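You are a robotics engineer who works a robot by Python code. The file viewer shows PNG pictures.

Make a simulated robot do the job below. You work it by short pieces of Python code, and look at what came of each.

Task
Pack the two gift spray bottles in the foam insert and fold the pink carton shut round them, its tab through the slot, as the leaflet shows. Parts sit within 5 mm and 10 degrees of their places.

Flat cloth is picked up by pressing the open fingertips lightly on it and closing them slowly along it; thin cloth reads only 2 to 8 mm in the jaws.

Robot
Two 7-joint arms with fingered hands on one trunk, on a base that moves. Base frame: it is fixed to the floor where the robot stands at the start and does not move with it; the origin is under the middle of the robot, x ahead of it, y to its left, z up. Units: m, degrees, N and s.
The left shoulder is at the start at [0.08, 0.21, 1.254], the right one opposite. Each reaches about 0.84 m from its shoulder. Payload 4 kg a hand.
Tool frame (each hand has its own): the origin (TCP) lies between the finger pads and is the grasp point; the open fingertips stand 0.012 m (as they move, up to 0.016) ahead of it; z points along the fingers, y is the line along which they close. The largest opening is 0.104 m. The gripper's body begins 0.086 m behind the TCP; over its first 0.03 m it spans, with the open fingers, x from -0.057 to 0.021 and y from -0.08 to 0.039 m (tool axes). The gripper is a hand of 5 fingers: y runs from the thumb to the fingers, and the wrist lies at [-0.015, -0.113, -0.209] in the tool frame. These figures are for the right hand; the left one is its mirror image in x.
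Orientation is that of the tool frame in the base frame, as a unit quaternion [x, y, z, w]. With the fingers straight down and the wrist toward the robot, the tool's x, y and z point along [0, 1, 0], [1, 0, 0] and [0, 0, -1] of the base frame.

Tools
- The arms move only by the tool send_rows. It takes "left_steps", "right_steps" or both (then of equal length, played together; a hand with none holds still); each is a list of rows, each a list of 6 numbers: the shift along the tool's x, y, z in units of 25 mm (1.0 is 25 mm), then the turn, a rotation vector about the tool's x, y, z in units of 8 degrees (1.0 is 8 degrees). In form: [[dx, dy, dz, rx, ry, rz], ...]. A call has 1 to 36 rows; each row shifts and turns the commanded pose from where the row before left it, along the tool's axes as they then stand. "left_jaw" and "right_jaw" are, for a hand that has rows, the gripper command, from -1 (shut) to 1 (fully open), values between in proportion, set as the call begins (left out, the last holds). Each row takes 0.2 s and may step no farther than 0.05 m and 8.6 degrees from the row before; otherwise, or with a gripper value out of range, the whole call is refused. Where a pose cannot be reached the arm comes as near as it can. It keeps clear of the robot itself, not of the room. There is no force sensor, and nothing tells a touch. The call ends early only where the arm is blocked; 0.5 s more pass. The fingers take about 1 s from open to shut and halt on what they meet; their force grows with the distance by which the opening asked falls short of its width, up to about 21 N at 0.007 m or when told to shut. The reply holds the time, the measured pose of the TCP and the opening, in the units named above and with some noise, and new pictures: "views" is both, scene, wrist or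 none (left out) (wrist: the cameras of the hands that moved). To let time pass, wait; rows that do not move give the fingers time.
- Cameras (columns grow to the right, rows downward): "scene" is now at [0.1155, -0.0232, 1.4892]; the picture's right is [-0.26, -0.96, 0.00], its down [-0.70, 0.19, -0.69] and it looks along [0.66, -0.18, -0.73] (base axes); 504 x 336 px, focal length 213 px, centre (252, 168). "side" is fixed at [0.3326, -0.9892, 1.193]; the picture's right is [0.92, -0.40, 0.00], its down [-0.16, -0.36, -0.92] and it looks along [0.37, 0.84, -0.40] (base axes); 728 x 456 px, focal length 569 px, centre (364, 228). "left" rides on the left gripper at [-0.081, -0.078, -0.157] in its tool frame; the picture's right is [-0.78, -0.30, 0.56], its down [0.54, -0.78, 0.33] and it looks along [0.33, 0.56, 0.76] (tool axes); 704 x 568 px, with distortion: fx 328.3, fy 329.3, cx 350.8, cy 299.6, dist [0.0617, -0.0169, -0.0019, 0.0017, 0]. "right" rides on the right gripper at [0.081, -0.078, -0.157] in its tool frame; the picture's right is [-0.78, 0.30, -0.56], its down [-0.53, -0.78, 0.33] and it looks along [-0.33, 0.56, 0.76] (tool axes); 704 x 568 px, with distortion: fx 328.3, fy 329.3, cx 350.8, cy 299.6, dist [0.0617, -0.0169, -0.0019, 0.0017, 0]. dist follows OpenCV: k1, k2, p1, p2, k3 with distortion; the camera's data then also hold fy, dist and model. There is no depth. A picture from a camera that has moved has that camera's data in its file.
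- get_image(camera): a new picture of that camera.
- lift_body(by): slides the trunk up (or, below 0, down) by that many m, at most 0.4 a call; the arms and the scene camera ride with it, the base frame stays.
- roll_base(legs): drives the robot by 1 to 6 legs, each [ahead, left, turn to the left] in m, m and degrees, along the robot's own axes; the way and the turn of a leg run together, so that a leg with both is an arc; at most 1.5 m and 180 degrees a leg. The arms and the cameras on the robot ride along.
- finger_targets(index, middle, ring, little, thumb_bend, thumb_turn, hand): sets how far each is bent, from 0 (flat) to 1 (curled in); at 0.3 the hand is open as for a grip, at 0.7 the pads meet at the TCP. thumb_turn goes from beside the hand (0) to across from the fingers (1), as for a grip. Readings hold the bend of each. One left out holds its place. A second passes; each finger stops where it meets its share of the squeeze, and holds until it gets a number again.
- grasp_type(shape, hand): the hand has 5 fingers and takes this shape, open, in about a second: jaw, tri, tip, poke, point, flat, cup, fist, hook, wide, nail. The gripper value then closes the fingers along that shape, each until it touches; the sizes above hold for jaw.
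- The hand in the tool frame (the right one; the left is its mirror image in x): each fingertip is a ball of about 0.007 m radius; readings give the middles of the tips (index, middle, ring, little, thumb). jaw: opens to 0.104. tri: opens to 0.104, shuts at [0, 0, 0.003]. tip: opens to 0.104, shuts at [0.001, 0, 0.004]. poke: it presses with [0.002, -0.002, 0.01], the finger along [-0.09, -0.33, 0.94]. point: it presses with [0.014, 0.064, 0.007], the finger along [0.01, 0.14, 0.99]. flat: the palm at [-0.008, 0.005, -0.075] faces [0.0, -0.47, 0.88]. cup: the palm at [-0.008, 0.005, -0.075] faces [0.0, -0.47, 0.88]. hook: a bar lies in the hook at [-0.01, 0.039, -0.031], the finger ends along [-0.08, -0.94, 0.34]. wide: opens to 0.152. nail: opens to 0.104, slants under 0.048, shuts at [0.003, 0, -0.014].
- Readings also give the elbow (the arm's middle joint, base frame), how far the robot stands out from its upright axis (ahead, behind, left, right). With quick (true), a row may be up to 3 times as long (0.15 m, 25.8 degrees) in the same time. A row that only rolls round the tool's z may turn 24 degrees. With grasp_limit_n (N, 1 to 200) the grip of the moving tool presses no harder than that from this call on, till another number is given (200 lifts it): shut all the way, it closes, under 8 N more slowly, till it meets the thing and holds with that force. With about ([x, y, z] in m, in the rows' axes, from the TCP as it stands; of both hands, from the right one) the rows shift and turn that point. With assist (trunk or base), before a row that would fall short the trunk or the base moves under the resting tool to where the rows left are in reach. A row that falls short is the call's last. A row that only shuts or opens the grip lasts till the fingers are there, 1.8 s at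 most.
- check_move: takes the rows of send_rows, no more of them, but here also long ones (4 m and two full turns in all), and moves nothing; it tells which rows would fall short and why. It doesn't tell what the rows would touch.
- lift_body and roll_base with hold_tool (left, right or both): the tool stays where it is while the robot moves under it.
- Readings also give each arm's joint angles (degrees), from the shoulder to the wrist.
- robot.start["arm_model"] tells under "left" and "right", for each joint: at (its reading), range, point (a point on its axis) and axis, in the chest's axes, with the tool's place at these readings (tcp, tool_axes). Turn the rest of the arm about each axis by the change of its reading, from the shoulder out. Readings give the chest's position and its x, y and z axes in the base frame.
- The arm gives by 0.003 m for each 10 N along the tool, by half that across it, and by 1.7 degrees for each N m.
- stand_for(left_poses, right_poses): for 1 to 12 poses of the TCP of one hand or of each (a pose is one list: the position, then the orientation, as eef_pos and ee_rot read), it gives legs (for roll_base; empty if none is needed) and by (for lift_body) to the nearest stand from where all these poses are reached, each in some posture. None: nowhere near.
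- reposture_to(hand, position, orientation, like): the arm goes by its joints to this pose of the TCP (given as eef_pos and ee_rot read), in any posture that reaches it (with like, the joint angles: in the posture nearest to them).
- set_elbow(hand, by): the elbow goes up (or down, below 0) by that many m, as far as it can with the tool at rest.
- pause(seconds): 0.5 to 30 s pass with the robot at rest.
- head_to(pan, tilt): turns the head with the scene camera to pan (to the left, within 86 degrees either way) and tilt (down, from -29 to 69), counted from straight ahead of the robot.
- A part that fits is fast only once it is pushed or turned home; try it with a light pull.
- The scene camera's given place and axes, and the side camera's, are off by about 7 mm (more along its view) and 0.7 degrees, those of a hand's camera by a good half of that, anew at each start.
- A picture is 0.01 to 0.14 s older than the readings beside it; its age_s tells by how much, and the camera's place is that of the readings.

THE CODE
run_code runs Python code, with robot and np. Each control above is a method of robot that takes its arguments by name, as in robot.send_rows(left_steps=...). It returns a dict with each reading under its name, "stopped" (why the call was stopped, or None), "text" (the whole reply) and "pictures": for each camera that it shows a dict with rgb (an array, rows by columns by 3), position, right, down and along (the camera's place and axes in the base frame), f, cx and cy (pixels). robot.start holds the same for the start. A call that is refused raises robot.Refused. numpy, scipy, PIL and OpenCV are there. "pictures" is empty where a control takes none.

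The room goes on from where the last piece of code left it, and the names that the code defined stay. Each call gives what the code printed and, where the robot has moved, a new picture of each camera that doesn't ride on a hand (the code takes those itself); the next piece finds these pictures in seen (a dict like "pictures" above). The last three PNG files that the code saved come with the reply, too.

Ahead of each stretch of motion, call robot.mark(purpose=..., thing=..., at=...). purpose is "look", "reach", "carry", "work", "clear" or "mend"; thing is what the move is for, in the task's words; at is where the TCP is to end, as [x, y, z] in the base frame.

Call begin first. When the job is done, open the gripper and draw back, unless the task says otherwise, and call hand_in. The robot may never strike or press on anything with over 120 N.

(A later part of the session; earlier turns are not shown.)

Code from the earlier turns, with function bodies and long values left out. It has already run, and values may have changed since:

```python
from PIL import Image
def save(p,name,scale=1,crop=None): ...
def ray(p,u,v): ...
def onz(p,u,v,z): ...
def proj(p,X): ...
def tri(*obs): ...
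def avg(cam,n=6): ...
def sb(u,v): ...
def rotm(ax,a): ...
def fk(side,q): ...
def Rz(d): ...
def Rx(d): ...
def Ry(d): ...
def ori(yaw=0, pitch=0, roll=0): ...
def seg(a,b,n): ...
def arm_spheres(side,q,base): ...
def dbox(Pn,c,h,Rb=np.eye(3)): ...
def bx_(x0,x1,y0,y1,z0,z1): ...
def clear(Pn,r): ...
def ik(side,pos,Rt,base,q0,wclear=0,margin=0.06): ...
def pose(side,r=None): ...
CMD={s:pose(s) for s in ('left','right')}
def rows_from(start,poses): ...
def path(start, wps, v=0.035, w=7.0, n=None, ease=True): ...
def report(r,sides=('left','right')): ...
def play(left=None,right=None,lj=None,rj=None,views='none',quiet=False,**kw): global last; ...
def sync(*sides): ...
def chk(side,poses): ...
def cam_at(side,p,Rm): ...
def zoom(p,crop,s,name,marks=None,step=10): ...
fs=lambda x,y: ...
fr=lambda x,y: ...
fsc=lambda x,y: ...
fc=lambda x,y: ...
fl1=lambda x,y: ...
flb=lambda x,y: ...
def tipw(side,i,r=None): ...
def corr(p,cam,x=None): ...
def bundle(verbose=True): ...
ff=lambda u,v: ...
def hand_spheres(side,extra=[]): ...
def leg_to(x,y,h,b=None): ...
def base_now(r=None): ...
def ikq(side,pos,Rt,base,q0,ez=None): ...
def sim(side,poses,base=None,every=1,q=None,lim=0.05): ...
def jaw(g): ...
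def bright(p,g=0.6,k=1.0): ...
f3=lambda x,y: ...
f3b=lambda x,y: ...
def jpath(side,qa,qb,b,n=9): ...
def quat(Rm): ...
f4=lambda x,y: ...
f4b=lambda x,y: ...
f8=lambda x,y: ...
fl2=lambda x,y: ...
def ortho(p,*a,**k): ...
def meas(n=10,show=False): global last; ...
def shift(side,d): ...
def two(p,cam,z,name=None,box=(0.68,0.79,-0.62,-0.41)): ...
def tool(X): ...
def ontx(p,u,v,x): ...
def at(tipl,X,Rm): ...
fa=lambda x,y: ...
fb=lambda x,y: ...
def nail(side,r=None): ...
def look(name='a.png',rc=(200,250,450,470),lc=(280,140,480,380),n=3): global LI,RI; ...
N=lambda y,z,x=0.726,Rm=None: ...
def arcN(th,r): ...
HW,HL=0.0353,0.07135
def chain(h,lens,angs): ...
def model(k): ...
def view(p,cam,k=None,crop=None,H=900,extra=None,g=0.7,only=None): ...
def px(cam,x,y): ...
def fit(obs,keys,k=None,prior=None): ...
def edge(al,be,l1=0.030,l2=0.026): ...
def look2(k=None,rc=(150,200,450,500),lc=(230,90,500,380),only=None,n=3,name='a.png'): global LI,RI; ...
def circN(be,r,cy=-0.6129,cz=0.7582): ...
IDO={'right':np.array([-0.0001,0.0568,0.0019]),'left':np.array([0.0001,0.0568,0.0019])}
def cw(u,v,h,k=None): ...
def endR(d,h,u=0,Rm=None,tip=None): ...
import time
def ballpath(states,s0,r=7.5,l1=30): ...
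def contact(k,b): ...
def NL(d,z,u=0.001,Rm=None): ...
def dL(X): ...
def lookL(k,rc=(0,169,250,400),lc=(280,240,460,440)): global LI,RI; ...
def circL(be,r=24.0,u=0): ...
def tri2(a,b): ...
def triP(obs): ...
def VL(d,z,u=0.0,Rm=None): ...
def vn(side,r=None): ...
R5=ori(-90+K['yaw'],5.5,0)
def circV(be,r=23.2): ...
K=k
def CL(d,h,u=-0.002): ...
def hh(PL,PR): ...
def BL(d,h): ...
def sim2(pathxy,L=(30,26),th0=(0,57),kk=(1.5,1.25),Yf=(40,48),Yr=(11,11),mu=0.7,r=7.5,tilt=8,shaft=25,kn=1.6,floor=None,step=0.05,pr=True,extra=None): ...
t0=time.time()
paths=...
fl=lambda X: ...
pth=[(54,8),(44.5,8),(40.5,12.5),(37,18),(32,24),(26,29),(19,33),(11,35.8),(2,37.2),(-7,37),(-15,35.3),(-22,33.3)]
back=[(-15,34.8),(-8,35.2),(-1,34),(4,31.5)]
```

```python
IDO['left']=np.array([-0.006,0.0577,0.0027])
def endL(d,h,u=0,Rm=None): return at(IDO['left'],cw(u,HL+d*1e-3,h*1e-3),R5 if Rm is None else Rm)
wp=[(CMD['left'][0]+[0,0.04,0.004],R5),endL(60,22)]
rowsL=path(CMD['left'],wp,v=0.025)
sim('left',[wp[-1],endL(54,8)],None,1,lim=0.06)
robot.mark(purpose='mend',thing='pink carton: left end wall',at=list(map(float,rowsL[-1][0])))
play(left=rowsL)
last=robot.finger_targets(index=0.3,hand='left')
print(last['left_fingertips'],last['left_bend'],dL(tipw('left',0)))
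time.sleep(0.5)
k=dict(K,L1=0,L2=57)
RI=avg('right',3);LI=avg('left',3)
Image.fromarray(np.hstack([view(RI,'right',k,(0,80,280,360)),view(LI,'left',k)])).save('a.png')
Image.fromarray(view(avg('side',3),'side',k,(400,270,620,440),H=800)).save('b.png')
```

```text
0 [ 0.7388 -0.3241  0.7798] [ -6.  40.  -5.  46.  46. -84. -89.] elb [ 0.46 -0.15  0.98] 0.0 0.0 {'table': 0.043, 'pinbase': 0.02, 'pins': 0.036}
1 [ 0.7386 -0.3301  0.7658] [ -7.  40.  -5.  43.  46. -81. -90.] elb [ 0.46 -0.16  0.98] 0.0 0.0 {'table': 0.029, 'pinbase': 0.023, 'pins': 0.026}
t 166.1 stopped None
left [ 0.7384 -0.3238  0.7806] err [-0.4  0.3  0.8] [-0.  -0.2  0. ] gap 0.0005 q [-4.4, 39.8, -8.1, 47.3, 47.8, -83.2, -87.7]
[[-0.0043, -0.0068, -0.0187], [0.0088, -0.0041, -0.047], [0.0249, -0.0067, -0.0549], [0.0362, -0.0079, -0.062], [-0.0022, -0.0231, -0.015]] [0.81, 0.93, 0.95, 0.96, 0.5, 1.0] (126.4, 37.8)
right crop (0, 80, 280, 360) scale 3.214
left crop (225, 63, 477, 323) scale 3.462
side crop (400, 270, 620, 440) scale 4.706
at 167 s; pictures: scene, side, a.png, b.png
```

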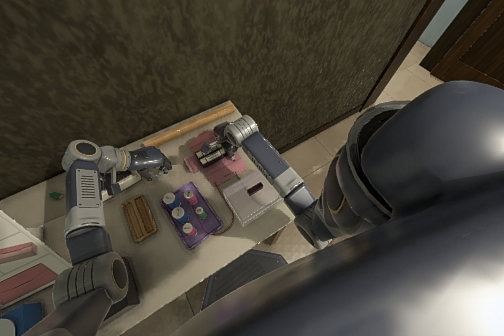

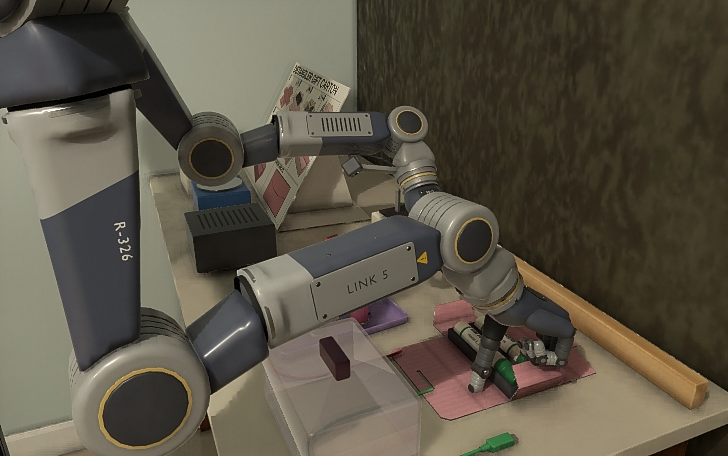

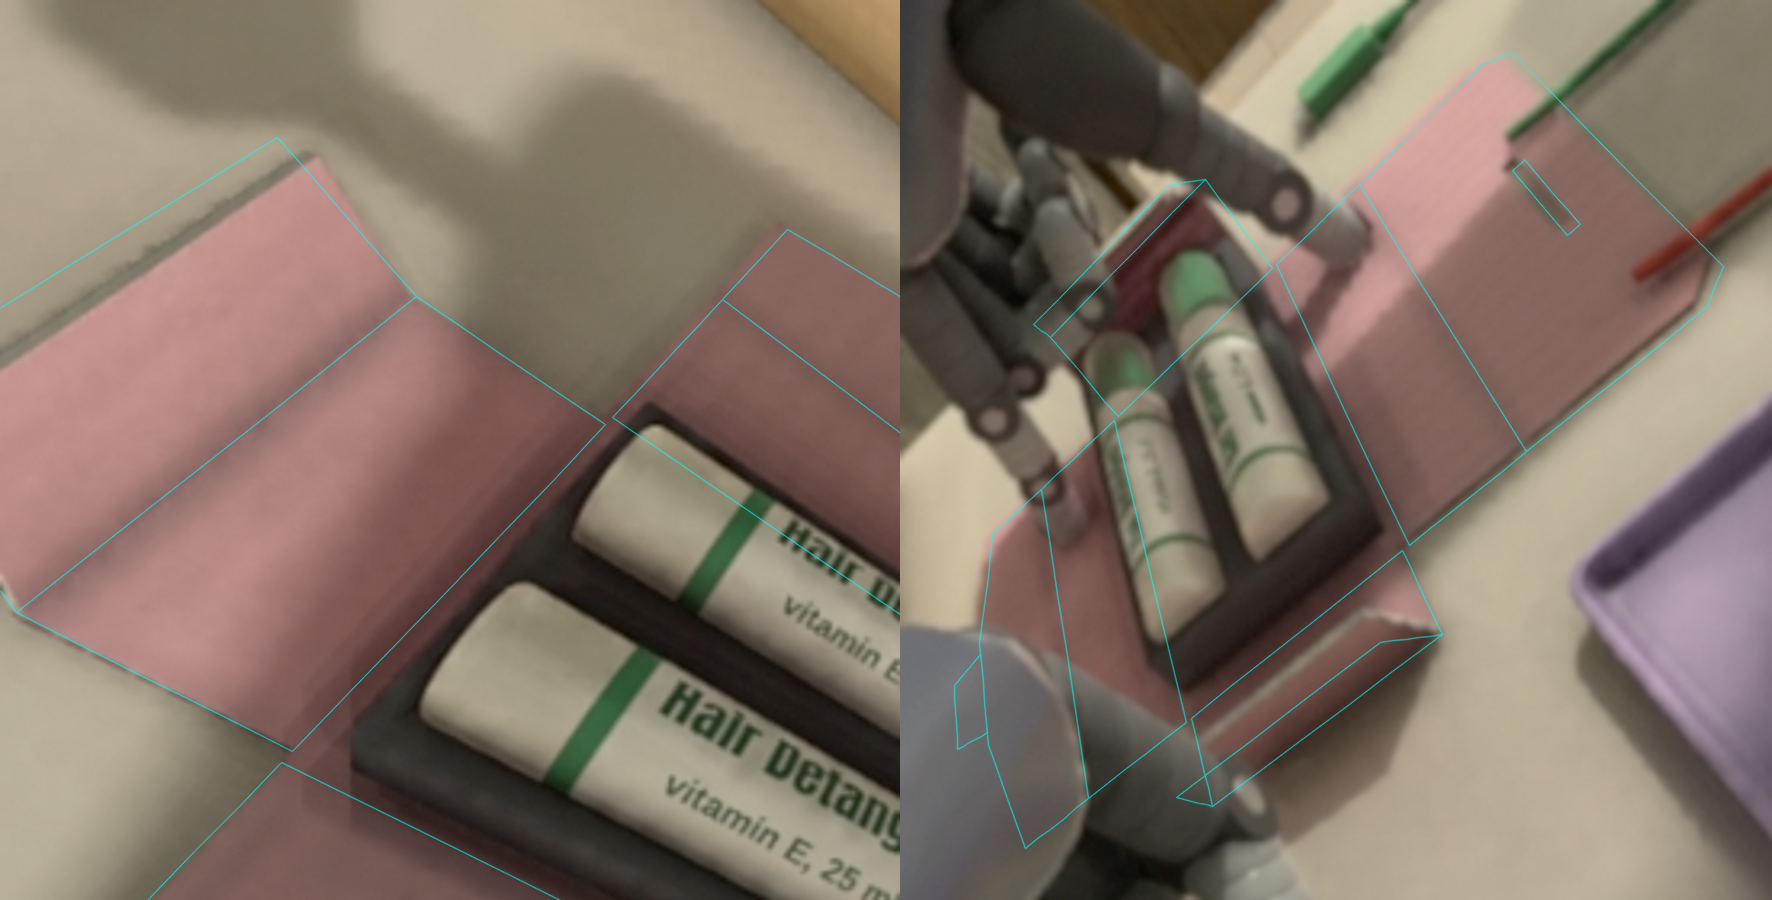

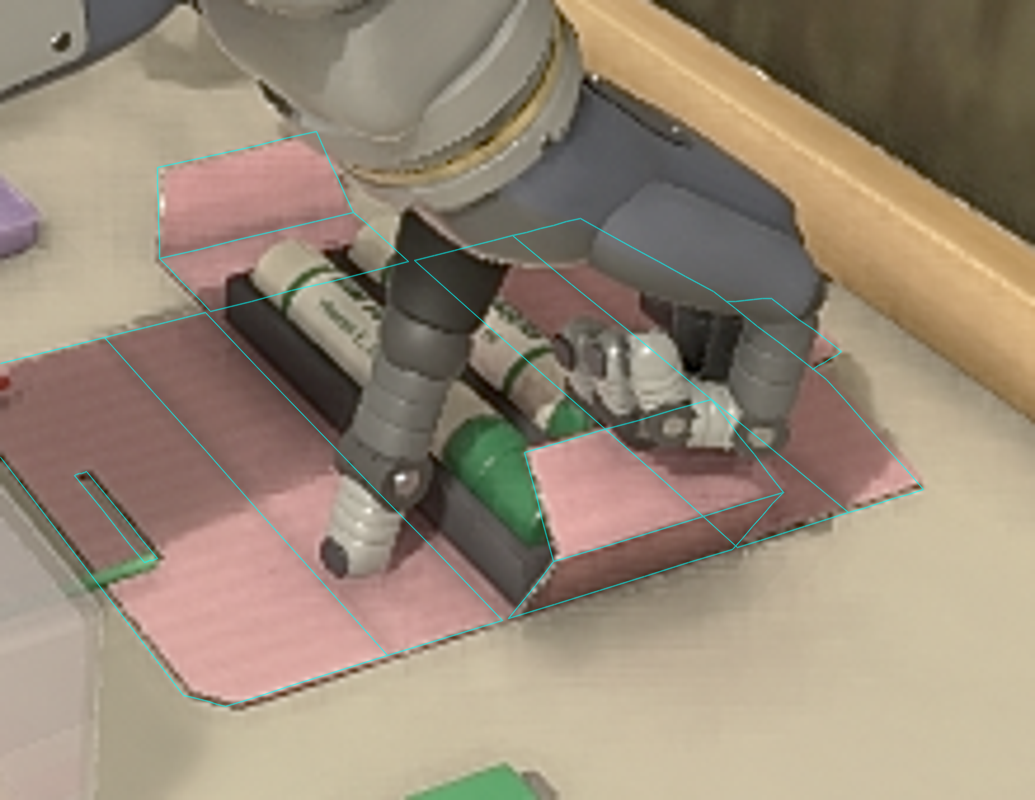

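```python
k=fit([('L2f',px('right',313,155)),('L2n',px('left',466,612)),('L1n',px('left',542,632))],['L2'],dict(K,L1=0,L2=60));K=k
R5=ori(-90+K['yaw'],-1.5,0)
wp=[endL(59,16),endL(54,9.5)]
rowsL=path(CMD['left'],wp,n=5)
robot.mark(purpose='mend',thing='pink carton: left end wall',at=list(map(float,rowsL[-1][0])))
play(left=rowsL,lj=1.0)
print(last['left_fingertips'],last['left_bend'],dL(tipw('left',0)))
last=robot.finger_targets(index=0.3,thumb_bend=0.3,hand='left')
print(last['left_fingertips'],last['left_bend'],dL(tipw('left',0)),dL(tipw('left',4)))
time.sleep(0.5)
RI=avg('right',3);LI=avg('left',3)
Image.fromarray(np.hstack([view(RI,'right',k,(0,80,280,360)),view(LI,'left',k)])).save('a.png')
```

```text
{'L2': 69.3284} res px [ 1.4 -1.1 -0.   1.9 -0.1  0.6]
t 168.8 stopped None
left [ 0.7382 -0.3308  0.774 ] err [-0.4 -0.6 -0.3] [-0.  -0.2  0.1] gap 0.1005 q [-6.7, 40.5, -11.2, 48.1, 42.3, -81.9, -82.2]
[[-0.0009, 0.0575, 0.0029], [0.0088, -0.0041, -0.047], [0.0249, -0.0067, -0.0549], [0.0362, -0.0079, -0.062], [0.0002, -0.0603, 0.0032]] [0.31, 0.93, 0.95, 0.96, 0.32, 0.97] (53.6, 9.0)
[[-0.0059, 0.0558, 0.0041], [0.0088, -0.0041, -0.047], [0.0249, -0.0067, -0.0549], [0.0362, -0.0079, -0.062], [0.0007, -0.0585, 0.0021]] [0.33, 0.93, 0.95, 0.96, 0.3, 0.97] (55.4, 7.8) (169.6, 12.8)
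right crop (0, 80, 280, 360) scale 3.214
left crop (199, 28, 467, 318) scale 3.103
at 170 s; pictures: scene, side, a.png
```

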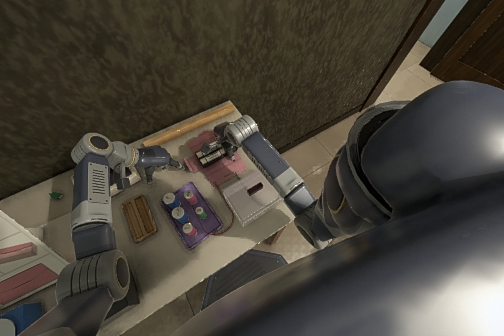

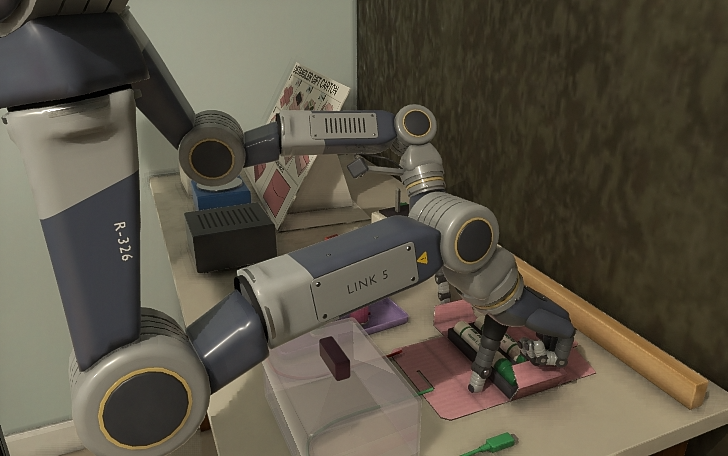

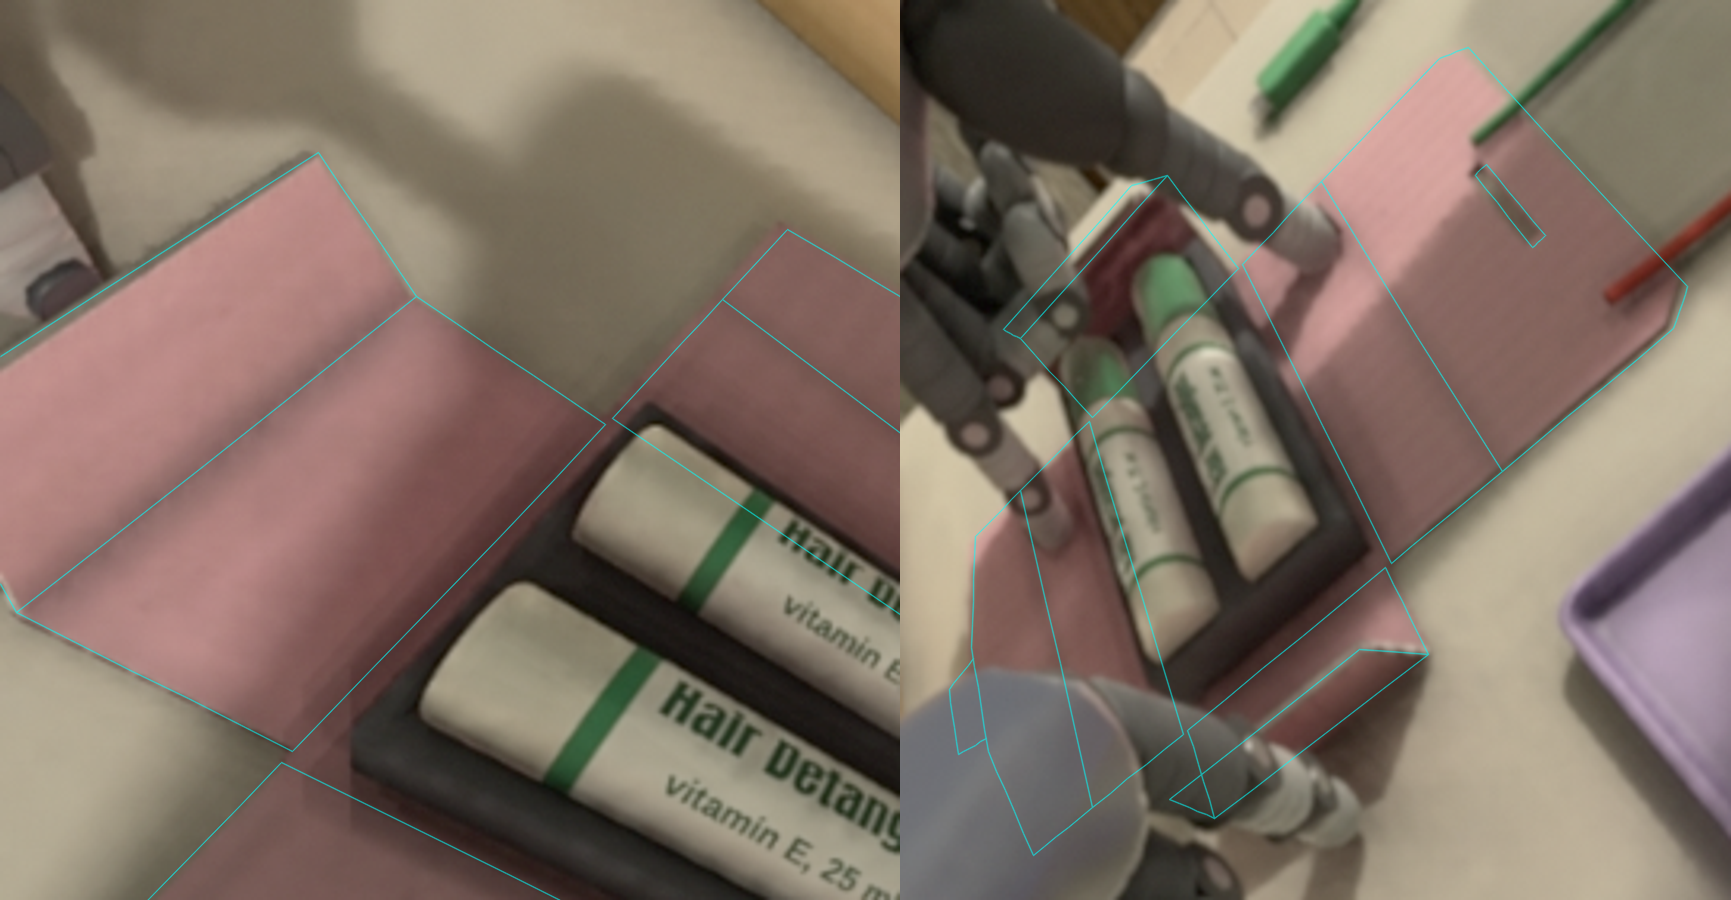

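```python
print('thumb slip')
for kw_ in (1.5,2,2.5,3.5):
    print(kw_,[sim2(np.array([(55,21),(53,21),(40.7,32.3),(27.8,38.8),(17.2,42)])+[0,dz],r=8.9,shaft=0,step=0.2,kk=(kw_,1.25),mu=mu,pr=False)[1] for mu in (0.3,0.5,0.7) for dz in (0,1.5)])
paths={
'A':[(48,7.8),(41,7.8),(37.8,12),(34.5,17),(30.5,22),(25.5,26.5),(19,30.5),(11,33.5)],
'B':[(48,7.8),(40,7.8),(37,11.5),(34,16),(30,21),(25,25.5),(18.5,29.5),(11,32)],
'C':[(48,7.8),(41.5,7.8),(38.8,12.5),(35.8,18),(31.5,23.5),(26,28.3),(19,32.3),(11,35)],
}
for nm,pth in paths.items():
    print(nm)
    for kw_,mu in ((1.2,0.45),(1.2,0.7),(2,0.45),(2,0.7),(3,0.45),(3,0.7)):
        print('  ',kw_,mu,[(lambda r:(r[0].tolist(),float(r[2])))(sim2(np.array(pth)+[dx,0],th0=(0,69),tilt=6,kk=(kw_,1.25),mu=mu,step=0.2,pr=False)) for dx in (-1.5,0,1.5)])
```

```text
thumb slip
1.5 [array([ 0., 57.]), array([ 0., 57.]), array([ 0., 57.]), array([ 0., 57.]), array([ 3., 57.]), array([ 1., 57.])]
2 [array([ 0., 57.]), array([ 0., 57.]), array([ 0., 57.]), array([ 0., 57.]), array([ 0., 57.]), array([ 0., 57.])]
2.5 [array([ 0., 57.]), array([ 0., 57.]), array([ 0., 57.]), array([ 0., 57.]), array([ 0., 57.]), array([ 0., 57.])]
3.5 [array([ 0., 57.]), array([ 0., 57.]), array([ 0., 57.]), array([ 0., 57.]), array([ 0., 57.]), array([ 0., 57.])]
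A
   1.2 0.45 [([76.0, 72.0], 4.7), ([72.0, 74.0], 4.1), ([65.0, 80.0], 3.9)]
   1.2 0.7 [([75.0, 73.0], 4.8), ([71.0, 76.0], 4.3), ([66.0, 79.0], 3.8)]
   2 0.45 [([71.0, 81.0], 5.4), ([29.0, 114.0], 3.5), ([29.0, 112.0], 2.9)]
   2 0.7 [([73.0, 77.0], 5.3), ([69.0, 80.0], 4.7), ([61.0, 87.0], 4.3)]
   3 0.45 [([0.0, 71.0], 3.6), ([0.0, 70.0], 2.9), ([2.0, 72.0], 2.6)]
   3 0.7 [([10.0, 96.0], 4.7), ([24.0, 117.0], 3.6), ([24.0, 114.0], 3.1)]
B
   1.2 0.45 [([75.0, 71.0], 6.7), ([72.0, 73.0], 6.0), ([66.0, 79.0], 5.6)]
   1.2 0.7 [([73.0, 75.0], 7.0), ([70.0, 77.0], 6.3), ([66.0, 81.0], 5.7)]
   2 0.45 [([72.0, 79.0], 7.2), ([69.0, 80.0], 6.5), ([29.0, 115.0], 3.8)]
   2 0.7 [([70.0, 83.0], 7.3), ([67.0, 83.0], 6.6), ([64.0, 85.0], 5.9)]
   3 0.45 [([0.0, 74.0], 5.0), ([1.0, 74.0], 3.7), ([8.0, 115.0], 3.0)]
   3 0.7 [([67.0, 89.0], 7.6), ([23.0, 119.0], 5.2), ([25.0, 117.0], 3.9)]
C
   1.2 0.45 [([72.0, 76.0], 3.2), ([64.0, 83.0], 3.1), ([56.0, 89.0], 2.8)]
   1.2 0.7 [([76.0, 71.0], 2.5), ([69.0, 77.0], 2.8), ([62.0, 82.0], 2.6)]
   2 0.45 [([28.0, 114.0], 2.8), ([28.0, 112.0], 2.5), ([28.0, 110.0], 2.4)]
   2 0.7 [([66.0, 85.0], 3.9), ([38.0, 106.0], 3.1), ([38.0, 104.0], 2.9)]
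   3 0.45 [([0.0, 69.0], 2.6), ([0.0, 69.0], 2.3), ([0.0, 69.0], 2.2)]
   3 0.7 [([2.0, 70.0], 3.0), ([7.0, 80.0], 2.7), ([21.0, 114.0], 2.6)]
at 170 s; pictures: none, as the robot has not moved
```

```python
IDO['left']=np.array([-0.006,0.0568,0.0035])
pth=[(46,7.8),(39.3,7.8),(36.2,11.3),(33,15.8),(29,20.8),(24,25.2),(17.5,29.2),(10.5,31.8)]
rowsL=[endL(*p) for p in [(50,8)]+pth[:1]+[(42.5,7.8)]+pth[1:]]
robot.mark(purpose='work',thing='pink carton: left end wall',at=list(map(float,rowsL[-1][0])))
play(left=rowsL)
print(last['left_fingertips'][0],dL(tipw('left',0)))
time.sleep(0.3)
k=dict(K,L1=70,L2=80)
lookL(k,rc=(0,100,280,360),lc=(230,170,430,370))
```

```text
t 172.6 stopped None
left [ 0.7359 -0.3761  0.7989] err [-1.3 -1.5  1.5] [-0.1 -0.1  0. ] gap 0.0876 q [-11.7, 42.7, -11.7, 49.2, 42.2, -81.3, -75.9]
[-0.0051, 0.0437, 0.0074] (22.2, 29.8)
right crop (0, 100, 280, 360) scale 3.462
left starts at 969
left crop (230, 170, 430, 370) scale 4.5
at 173 s; pictures: scene, side, a.png
```

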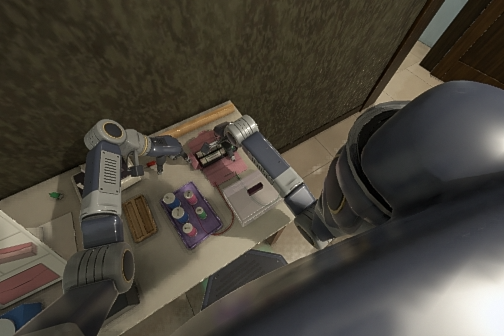

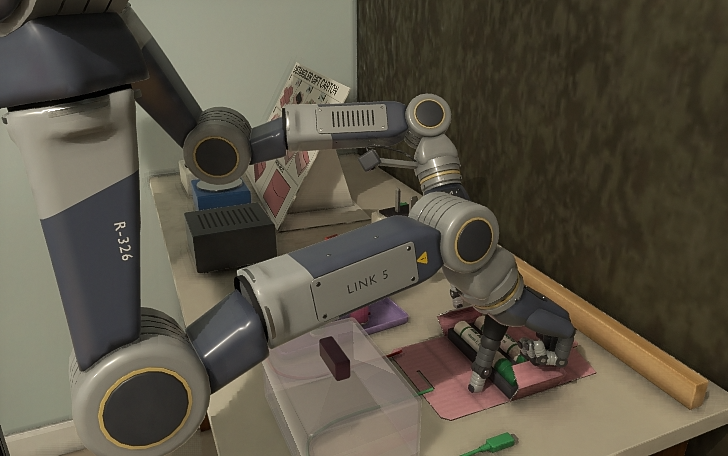

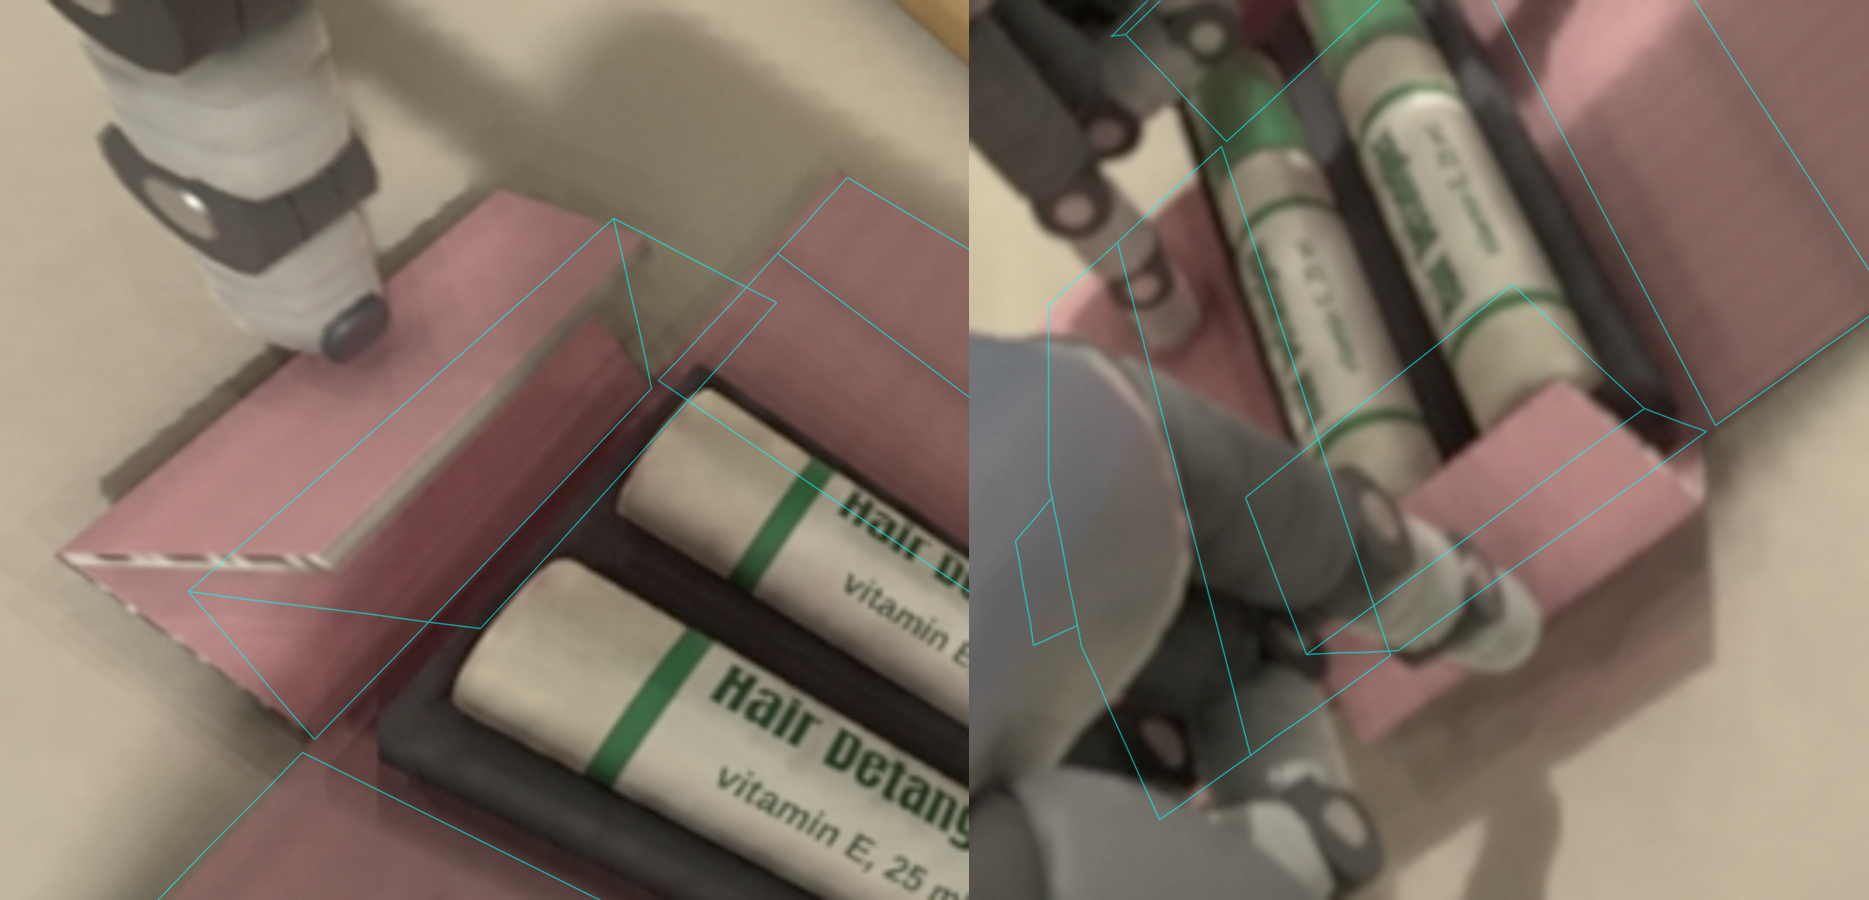

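```python
print(last['left_bend'],last['left_fingertips'],last['right_bend'],last['right_fingertips'][0])
obs=[('L1n',px('right',58,552)),('L2n',px('right',328,560)),('L1f',px('right',500,190)),('L2f',px('right',645,238)),('L1n',px('left',732,497)),('L2n',px('left',593,380)),('L1f',px('left',397,743))]
k=fit(obs,['L1','L2'],dict(K,L1=42,L2=95))
def contactL(k,b):
    d,h=dL(b)
    a,f=np.radians(k['L1']),np.radians(k['L1']+k['L2']);v=np.array([d-30*np.cos(a),h-30*np.sin(a)])
    return d,h,round(v@[np.cos(f),np.sin(f)],1),round(v@[np.sin(f),-np.cos(f)],1)
print(contactL(k,tipw('left',0)))
lookL(k,rc=(0,100,280,360),lc=(230,170,430,370))
```

```text
[0.39, 0.93, 0.95, 0.96, 0.33, 0.97] [[-0.0051, 0.0437, 0.0074], [0.0088, -0.0041, -0.047], [0.0249, -0.0067, -0.0549], [0.0362, -0.0079, -0.062], [0.0007, -0.0585, 0.0021]] [0.32, 0.93, 0.95, 0.96, 0.33, 0.97] [0.006, 0.0536, 0.0043]
{'L1': 39.9605, 'L2': 100.739} res px [-1.2  0.1 -3.5 -0.1  2.3  1.   1.9  2.3  1.2  0.   0.9 -1.3 -0.8 -1.9]
(22.2, 29.8, np.float64(7.3), np.float64(7.6))
right crop (0, 100, 280, 360) scale 3.462
left starts at 969
left crop (230, 170, 430, 370) scale 4.5
at 173 s; pictures: a.png
```

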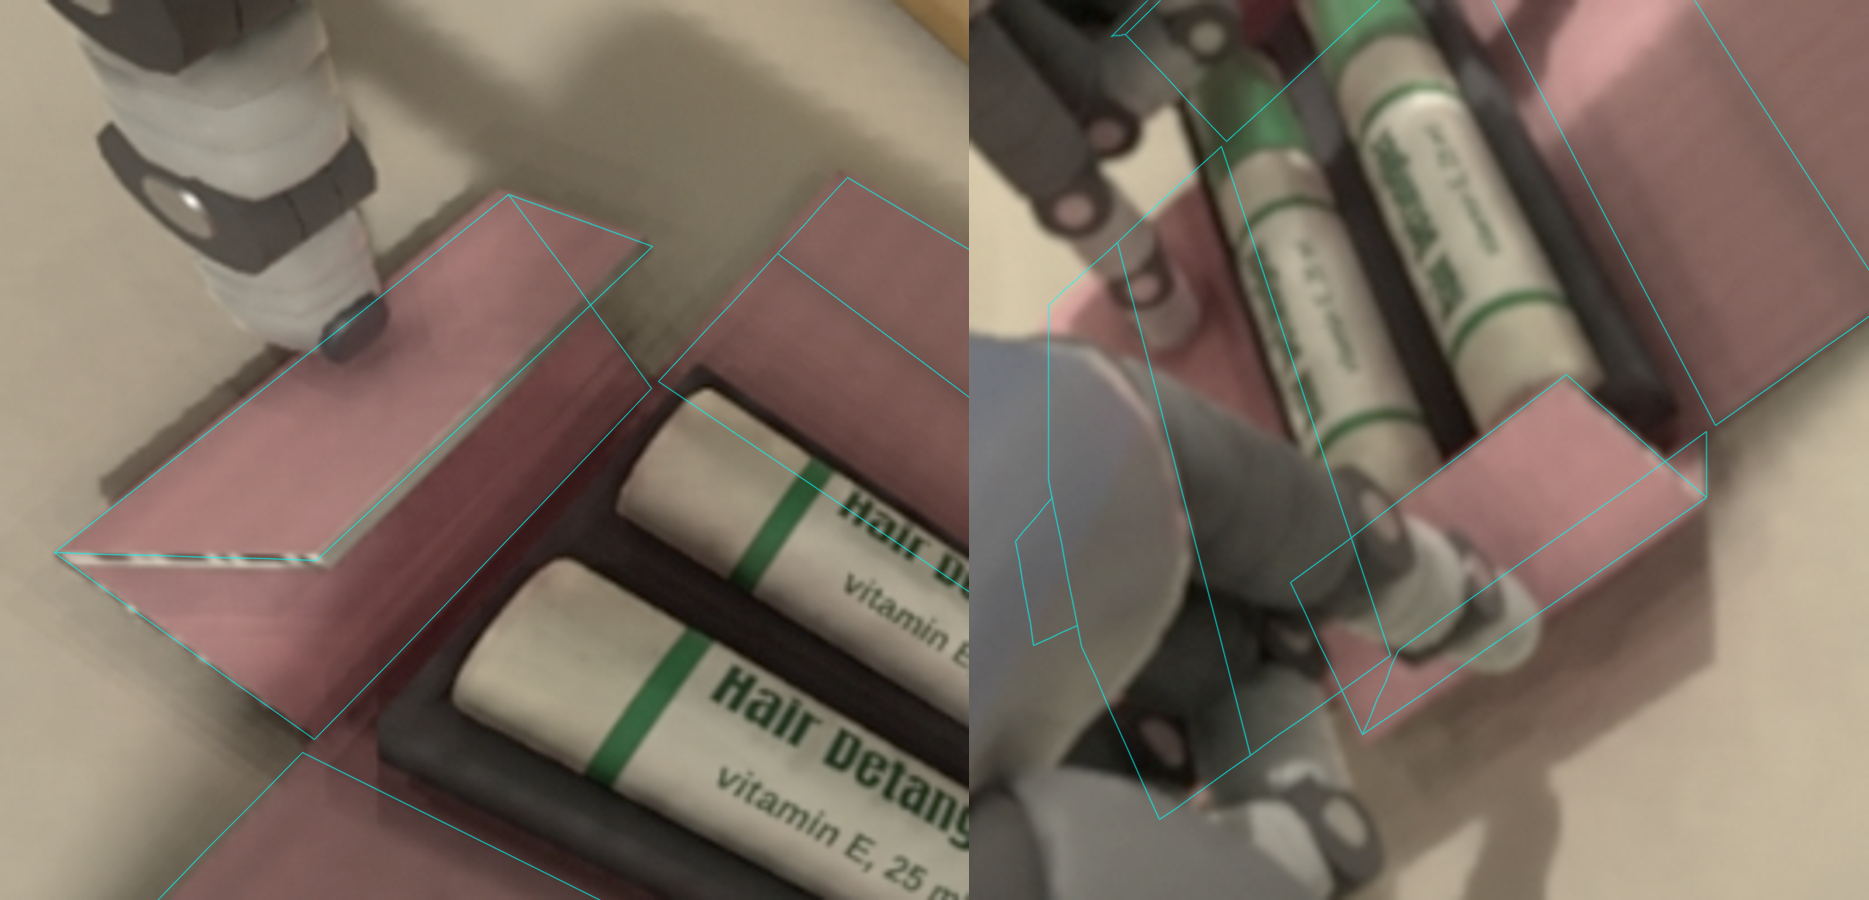

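```python
rowsL=[endL(9,32.5),endL(7.5,33.2)]
robot.mark(purpose='work',thing='pink carton: left end wall',at=list(map(float,rowsL[-1][0])))
play(left=rowsL,grasp_limit_n=200)
print(last['left_fingertips'][0],last['left_bend'],dL(tipw('left',0)))
time.sleep(0.5)
k=dict(K,L1=55,L2=95)
lookL(k,rc=(0,100,280,360),lc=(230,170,430,370))
```

```text
t 173.9 stopped None
left [ 0.7372 -0.3777  0.7999] err [ 0.1 -0.1  1.1] [-0.1 -0.1  0. ] gap 0.0988 q [-12.0, 43.0, -11.7, 48.9, 42.2, -81.2, -75.7]
[-0.0047, 0.0543, 0.0035] [0.33, 0.93, 0.95, 0.96, 0.33, 0.97] (9.9, 34.5)
right crop (0, 100, 280, 360) scale 3.462
left starts at 969
left crop (230, 170, 430, 370) scale 4.5
at 174 s; pictures: scene, side, a.png
```

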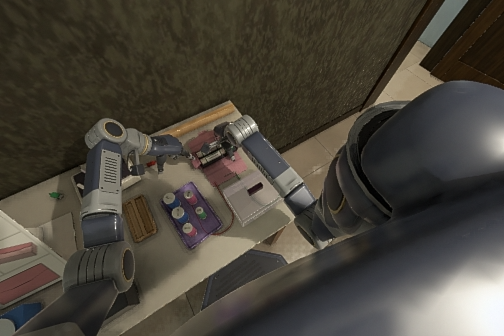

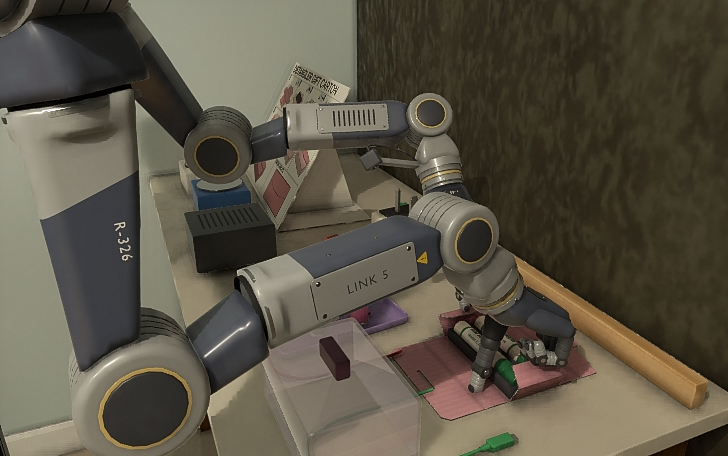

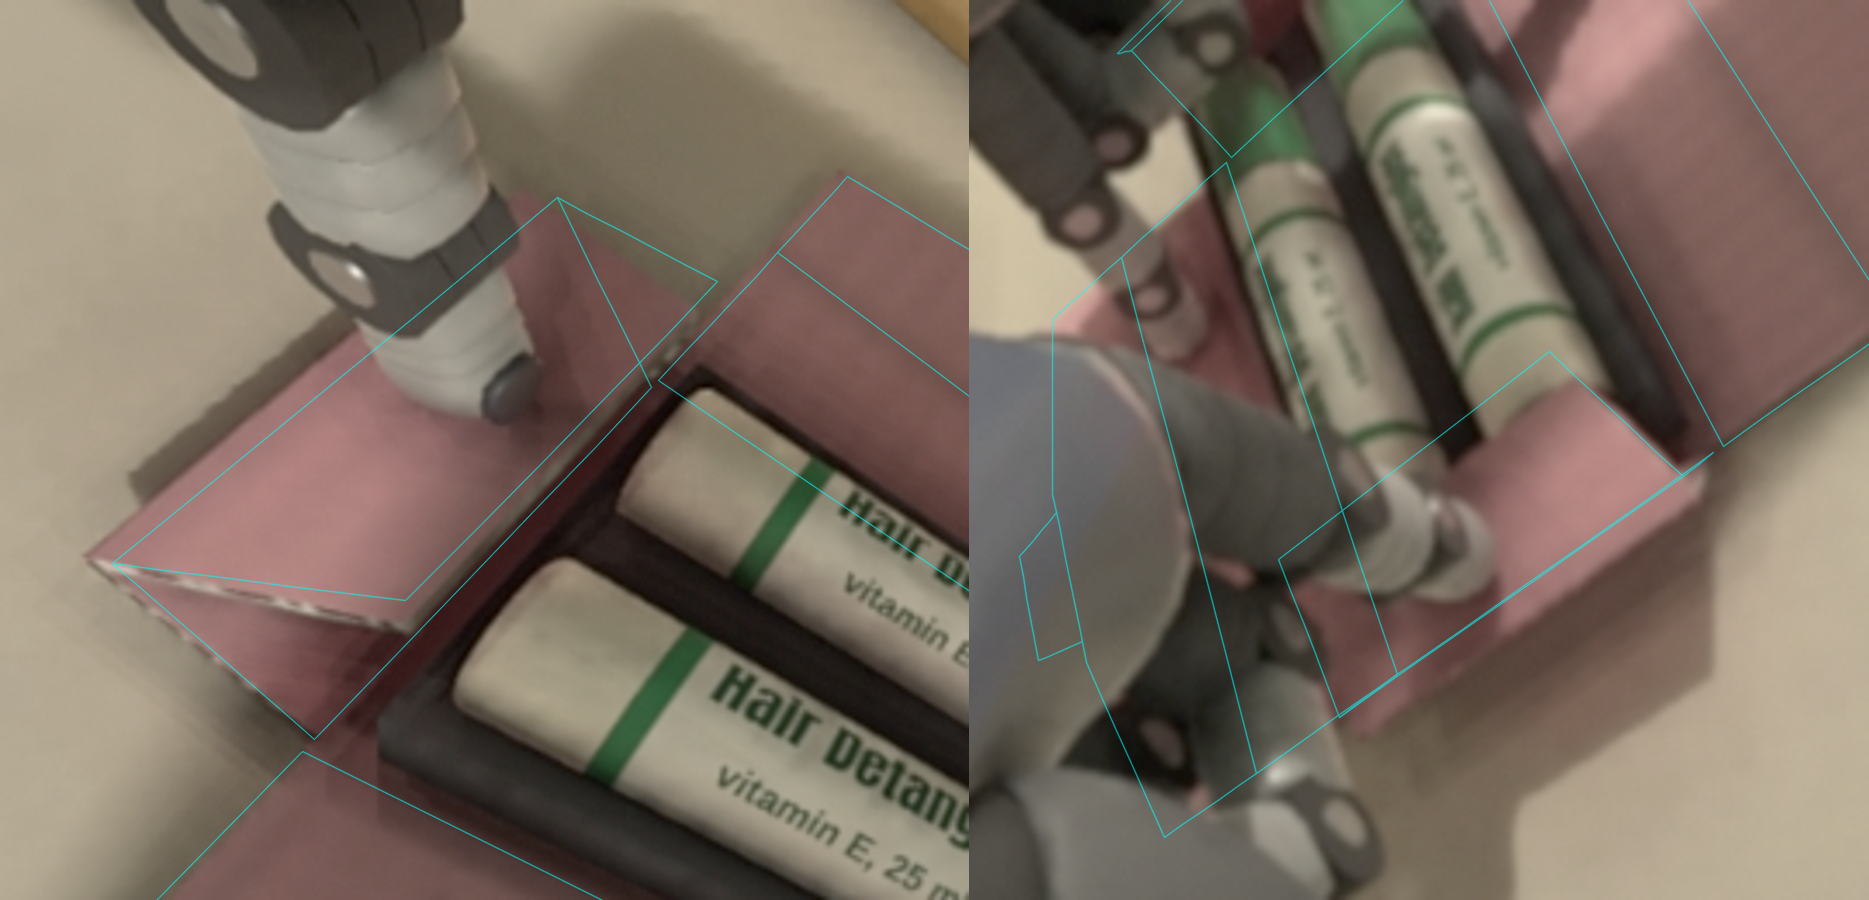

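```python
obs=[('L1n',px('right',86,555)),('L2n',px('right',408,625)),('L2f',px('right',700,305)),('L1n',px('left',735,487)),('L2n',px('left',612,380)),('L1f',px('left',395,735))]
k=fit(obs,['L1','L2'],dict(K,L1=47,L2=115))
print(contactL(k,tipw('left',0)))
for pt in (-1.5,8,12):
    Rm=ori(-90+K['yaw'],pt,0);P=endL(7,33.5,Rm=Rm);print(pt,dL(P[0]+Rm@np.array(last['left_fingertips'][4])));sim('left',[P],None,1,lim=0.04)
# bottle end and foam end
X,res=triP([px('right',383,762),px('left',716,437)]);print('foam corner',dL(X),X.round(4),res)
```

```text
{'L1': 48.6145, 'L2': 113.1464} res px [-0.4  0.4 -2.6 -0.1  0.6  2.  -1.7  1.8 -1.3 -1.5 -2.7 -0.3]
(9.9, 34.5, np.float64(13.2), np.float64(8.3))
-1.5 (122.2, 37.9)
0 [ 0.737  -0.3781  0.7991] [-12.  43. -12.  48.  42. -81. -76.] elb [ 0.47 -0.17  0.99] 0.0 0.0 {}
8 (121.4, 18.8)
0 [ 0.737  -0.3781  0.7897] [-10.  41.  -7.  45.  50. -79. -84.] elb [ 0.46 -0.17  0.98] 0.0 0.0 {}
12 (120.1, 10.9)
0 [ 0.737  -0.3785  0.7857] [-10.  41.  -5.  43.  53. -79. -88.] elb [ 0.46 -0.16  0.98] 0.0 0.0 {}
foam corner (-6.6, -1.7) [ 0.6973 -0.4472  0.7589] [ 0.5 -0.9  1.7 -0.8]
at 174 s; pictures: none, as the robot has not moved
```

```python
R5=ori(-90+K['yaw'],9.5,0)
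rowsL=[endL(7.3,33.1,Rm=ori(-90+K['yaw'],4,0)),endL(6.5,33.0),endL(3.5,33.4),endL(0.2,33.8),endL(-3,34.0),endL(-6,34.1)]
robot.mark(purpose='work',thing='pink carton: left end wall',at=list(map(float,rowsL[-1][0])))
play(left=rowsL)
print(last['left_fingertips'][0],last['left_bend'],dL(tipw('left',0)))
time.sleep(0.3)
k=dict(K,L1=72,L2=108)
lookL(k,rc=(0,100,280,360),lc=(230,170,430,370))
```

```text
t 175.7 stopped None
left [ 0.7355 -0.392   0.7895] err [-1.1 -0.8  0.7] [ 0.2  0.1 -0. ] gap 0.1054 q [-11.4, 41.3, -7.1, 44.7, 50.9, -78.1, -84.5]
[-0.0091, 0.0602, 0.0013] [0.29, 0.93, 0.95, 0.96, 0.3, 0.97] (-9.9, 37.3)
right crop (0, 100, 280, 360) scale 3.462
left starts at 969
left crop (230, 170, 430, 370) scale 4.5
at 176 s; pictures: scene, side, a.png
```

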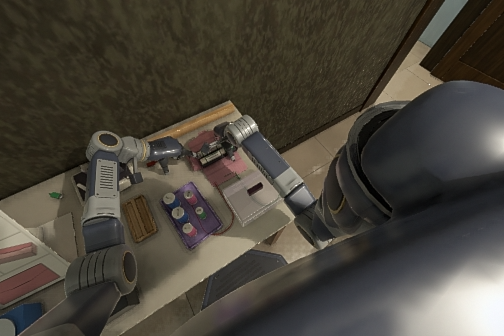

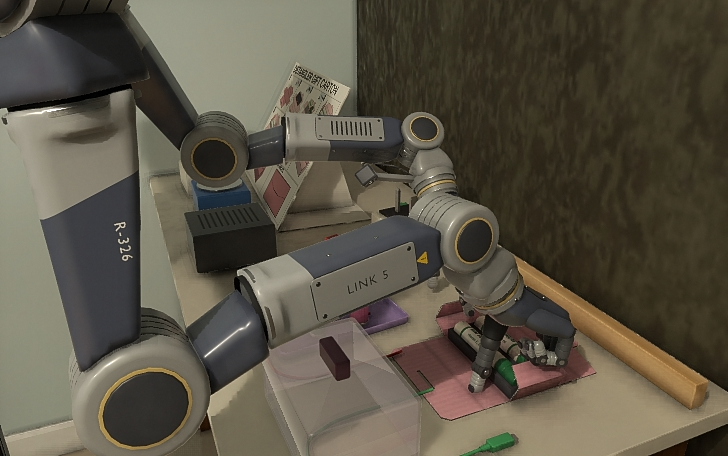

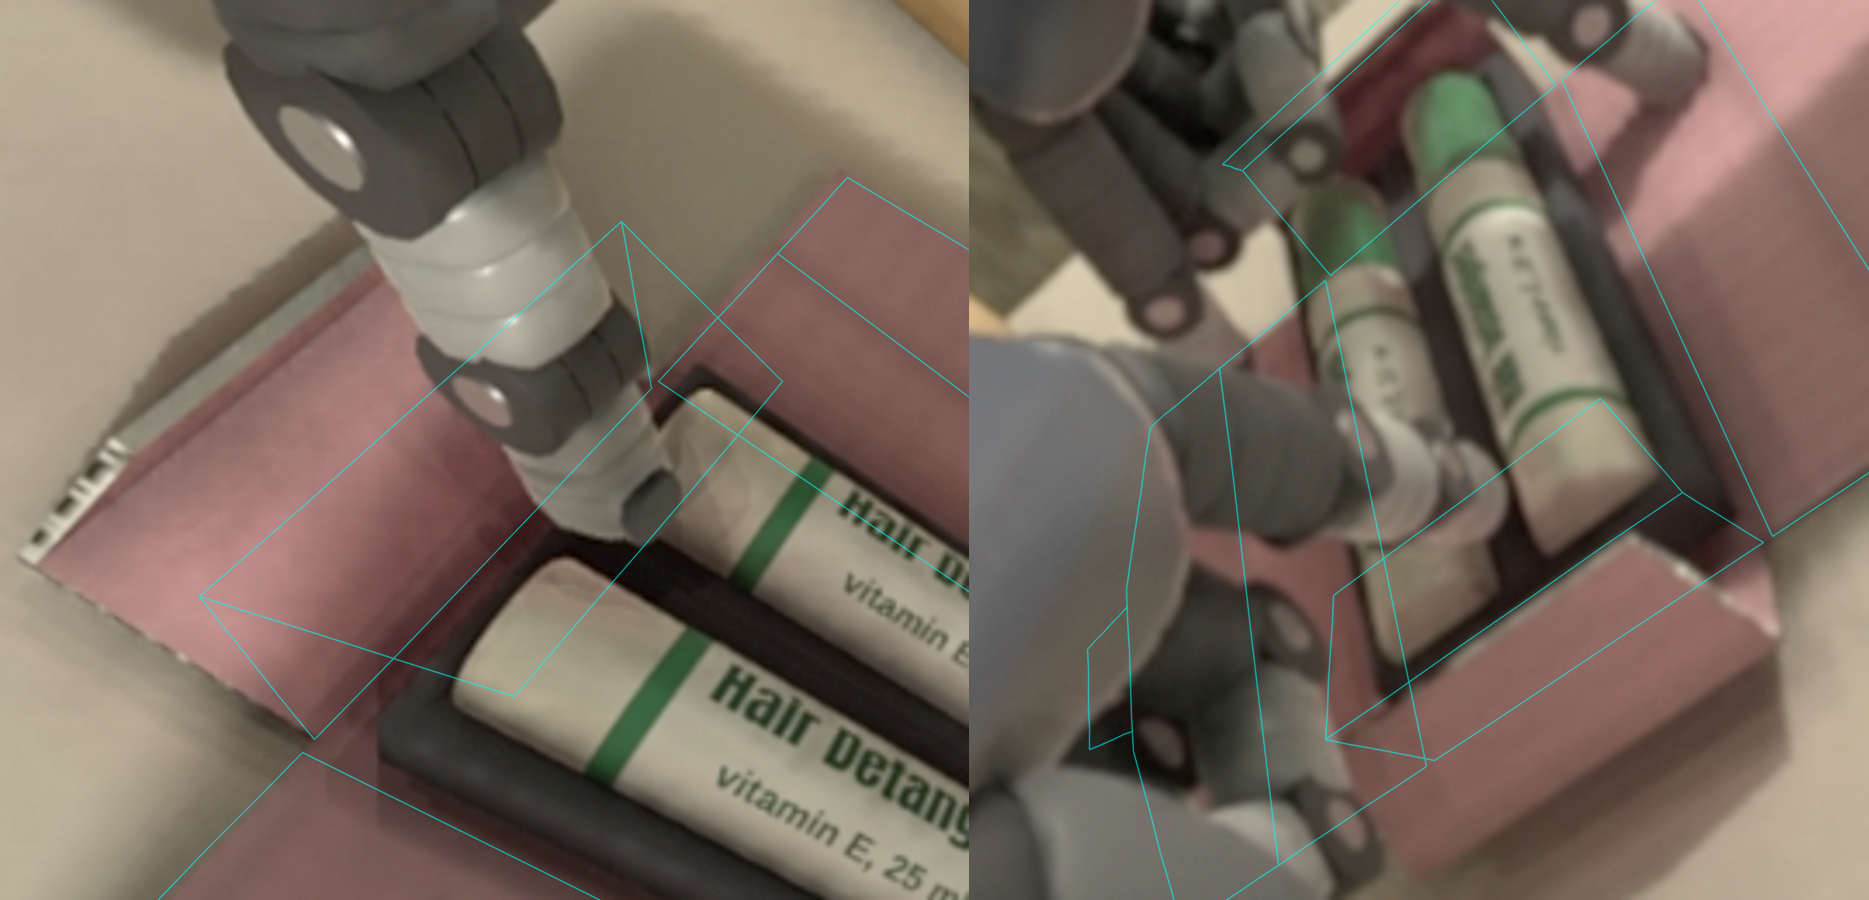

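```python
obs=[('L1n',px('right',24,556)),('L2n',px('right',118,446)),('L1n',px('left',810,636)),('L2n',px('left',665,540)),('L1f',px('left',442,876))]
k=fit(obs,['L1','L2'],dict(K,L1=22,L2=88));K=k
print(edge(K['L1'],K['L2']),30*np.cos(np.radians(K['L1'])),30*np.sin(np.radians(K['L1'])))
for pt in (0,9.5,20):
    Rm=ori(-90+K['yaw'],pt,0);P=endL(36,7.5,Rm=Rm);print(pt,dL(P[0]+Rm@np.array(last['left_fingertips'][4])))
```

```text
{'L1': 24.5067, 'L2': 83.3599} res px [-1.5  0.   0.2 -0.6  0.6  0.6 -0.7 -0.7  0.3 -0.6]
(np.float64(0.019320500756750045), np.float64(0.0371901068180713)) 27.29737529551777 12.444006668901144
0 (151.3, 8.9)
9.5 (149.9, -10.1)
20 (144.8, -30.6)
at 176 s; pictures: none, as the robot has not moved
```

```python
fl=lambda X: 25.9 if X[0]<-12 else (14 if X[0]<-6.6 else 0)
pth=[(39,7.5),(32.3,7.5),(29.3,11.6),(25,16),(19.3,19.8),(12.8,22.3),(6,23.3),(-5,23.8)]
for kw_,mu in ((1.5,0.4),(1.5,0.7),(2.5,0.4),(2.5,0.7)):
    print('  ',kw_,mu,[(lambda r:(r[0].tolist(),float(r[2])))(sim2(np.array(pth)+[dx,dz],th0=(24.5,83),tilt=6,kk=(kw_,1.25),mu=mu,step=0.2,pr=False,floor=fl,kn=1.0)) for dx,dz in ((-2,0),(0,0),(2,0),(2,1.5))])
```

```text
1.5 0.4 [([116.0, 66.0], 3.6), ([112.0, 73.0], 3.5), ([108.0, 78.0], 3.1), ([108.0, 79.0], 3.2)]
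   1.5 0.7 [([116.0, 66.0], 5.0), ([112.0, 73.0], 3.5), ([108.0, 78.0], 3.0), ([108.0, 79.0], 4.3)]
   2.5 0.4 [([112.0, 72.0], 5.0), ([109.0, 77.0], 4.7), ([105.0, 82.0], 4.5), ([105.0, 82.0], 6.0)]
   2.5 0.7 [([112.0, 72.0], 5.5), ([109.0, 77.0], 4.6), ([105.0, 82.0], 4.4), ([105.0, 82.0], 7.6)]
at 176 s; pictures: none, as the robot has not moved
```

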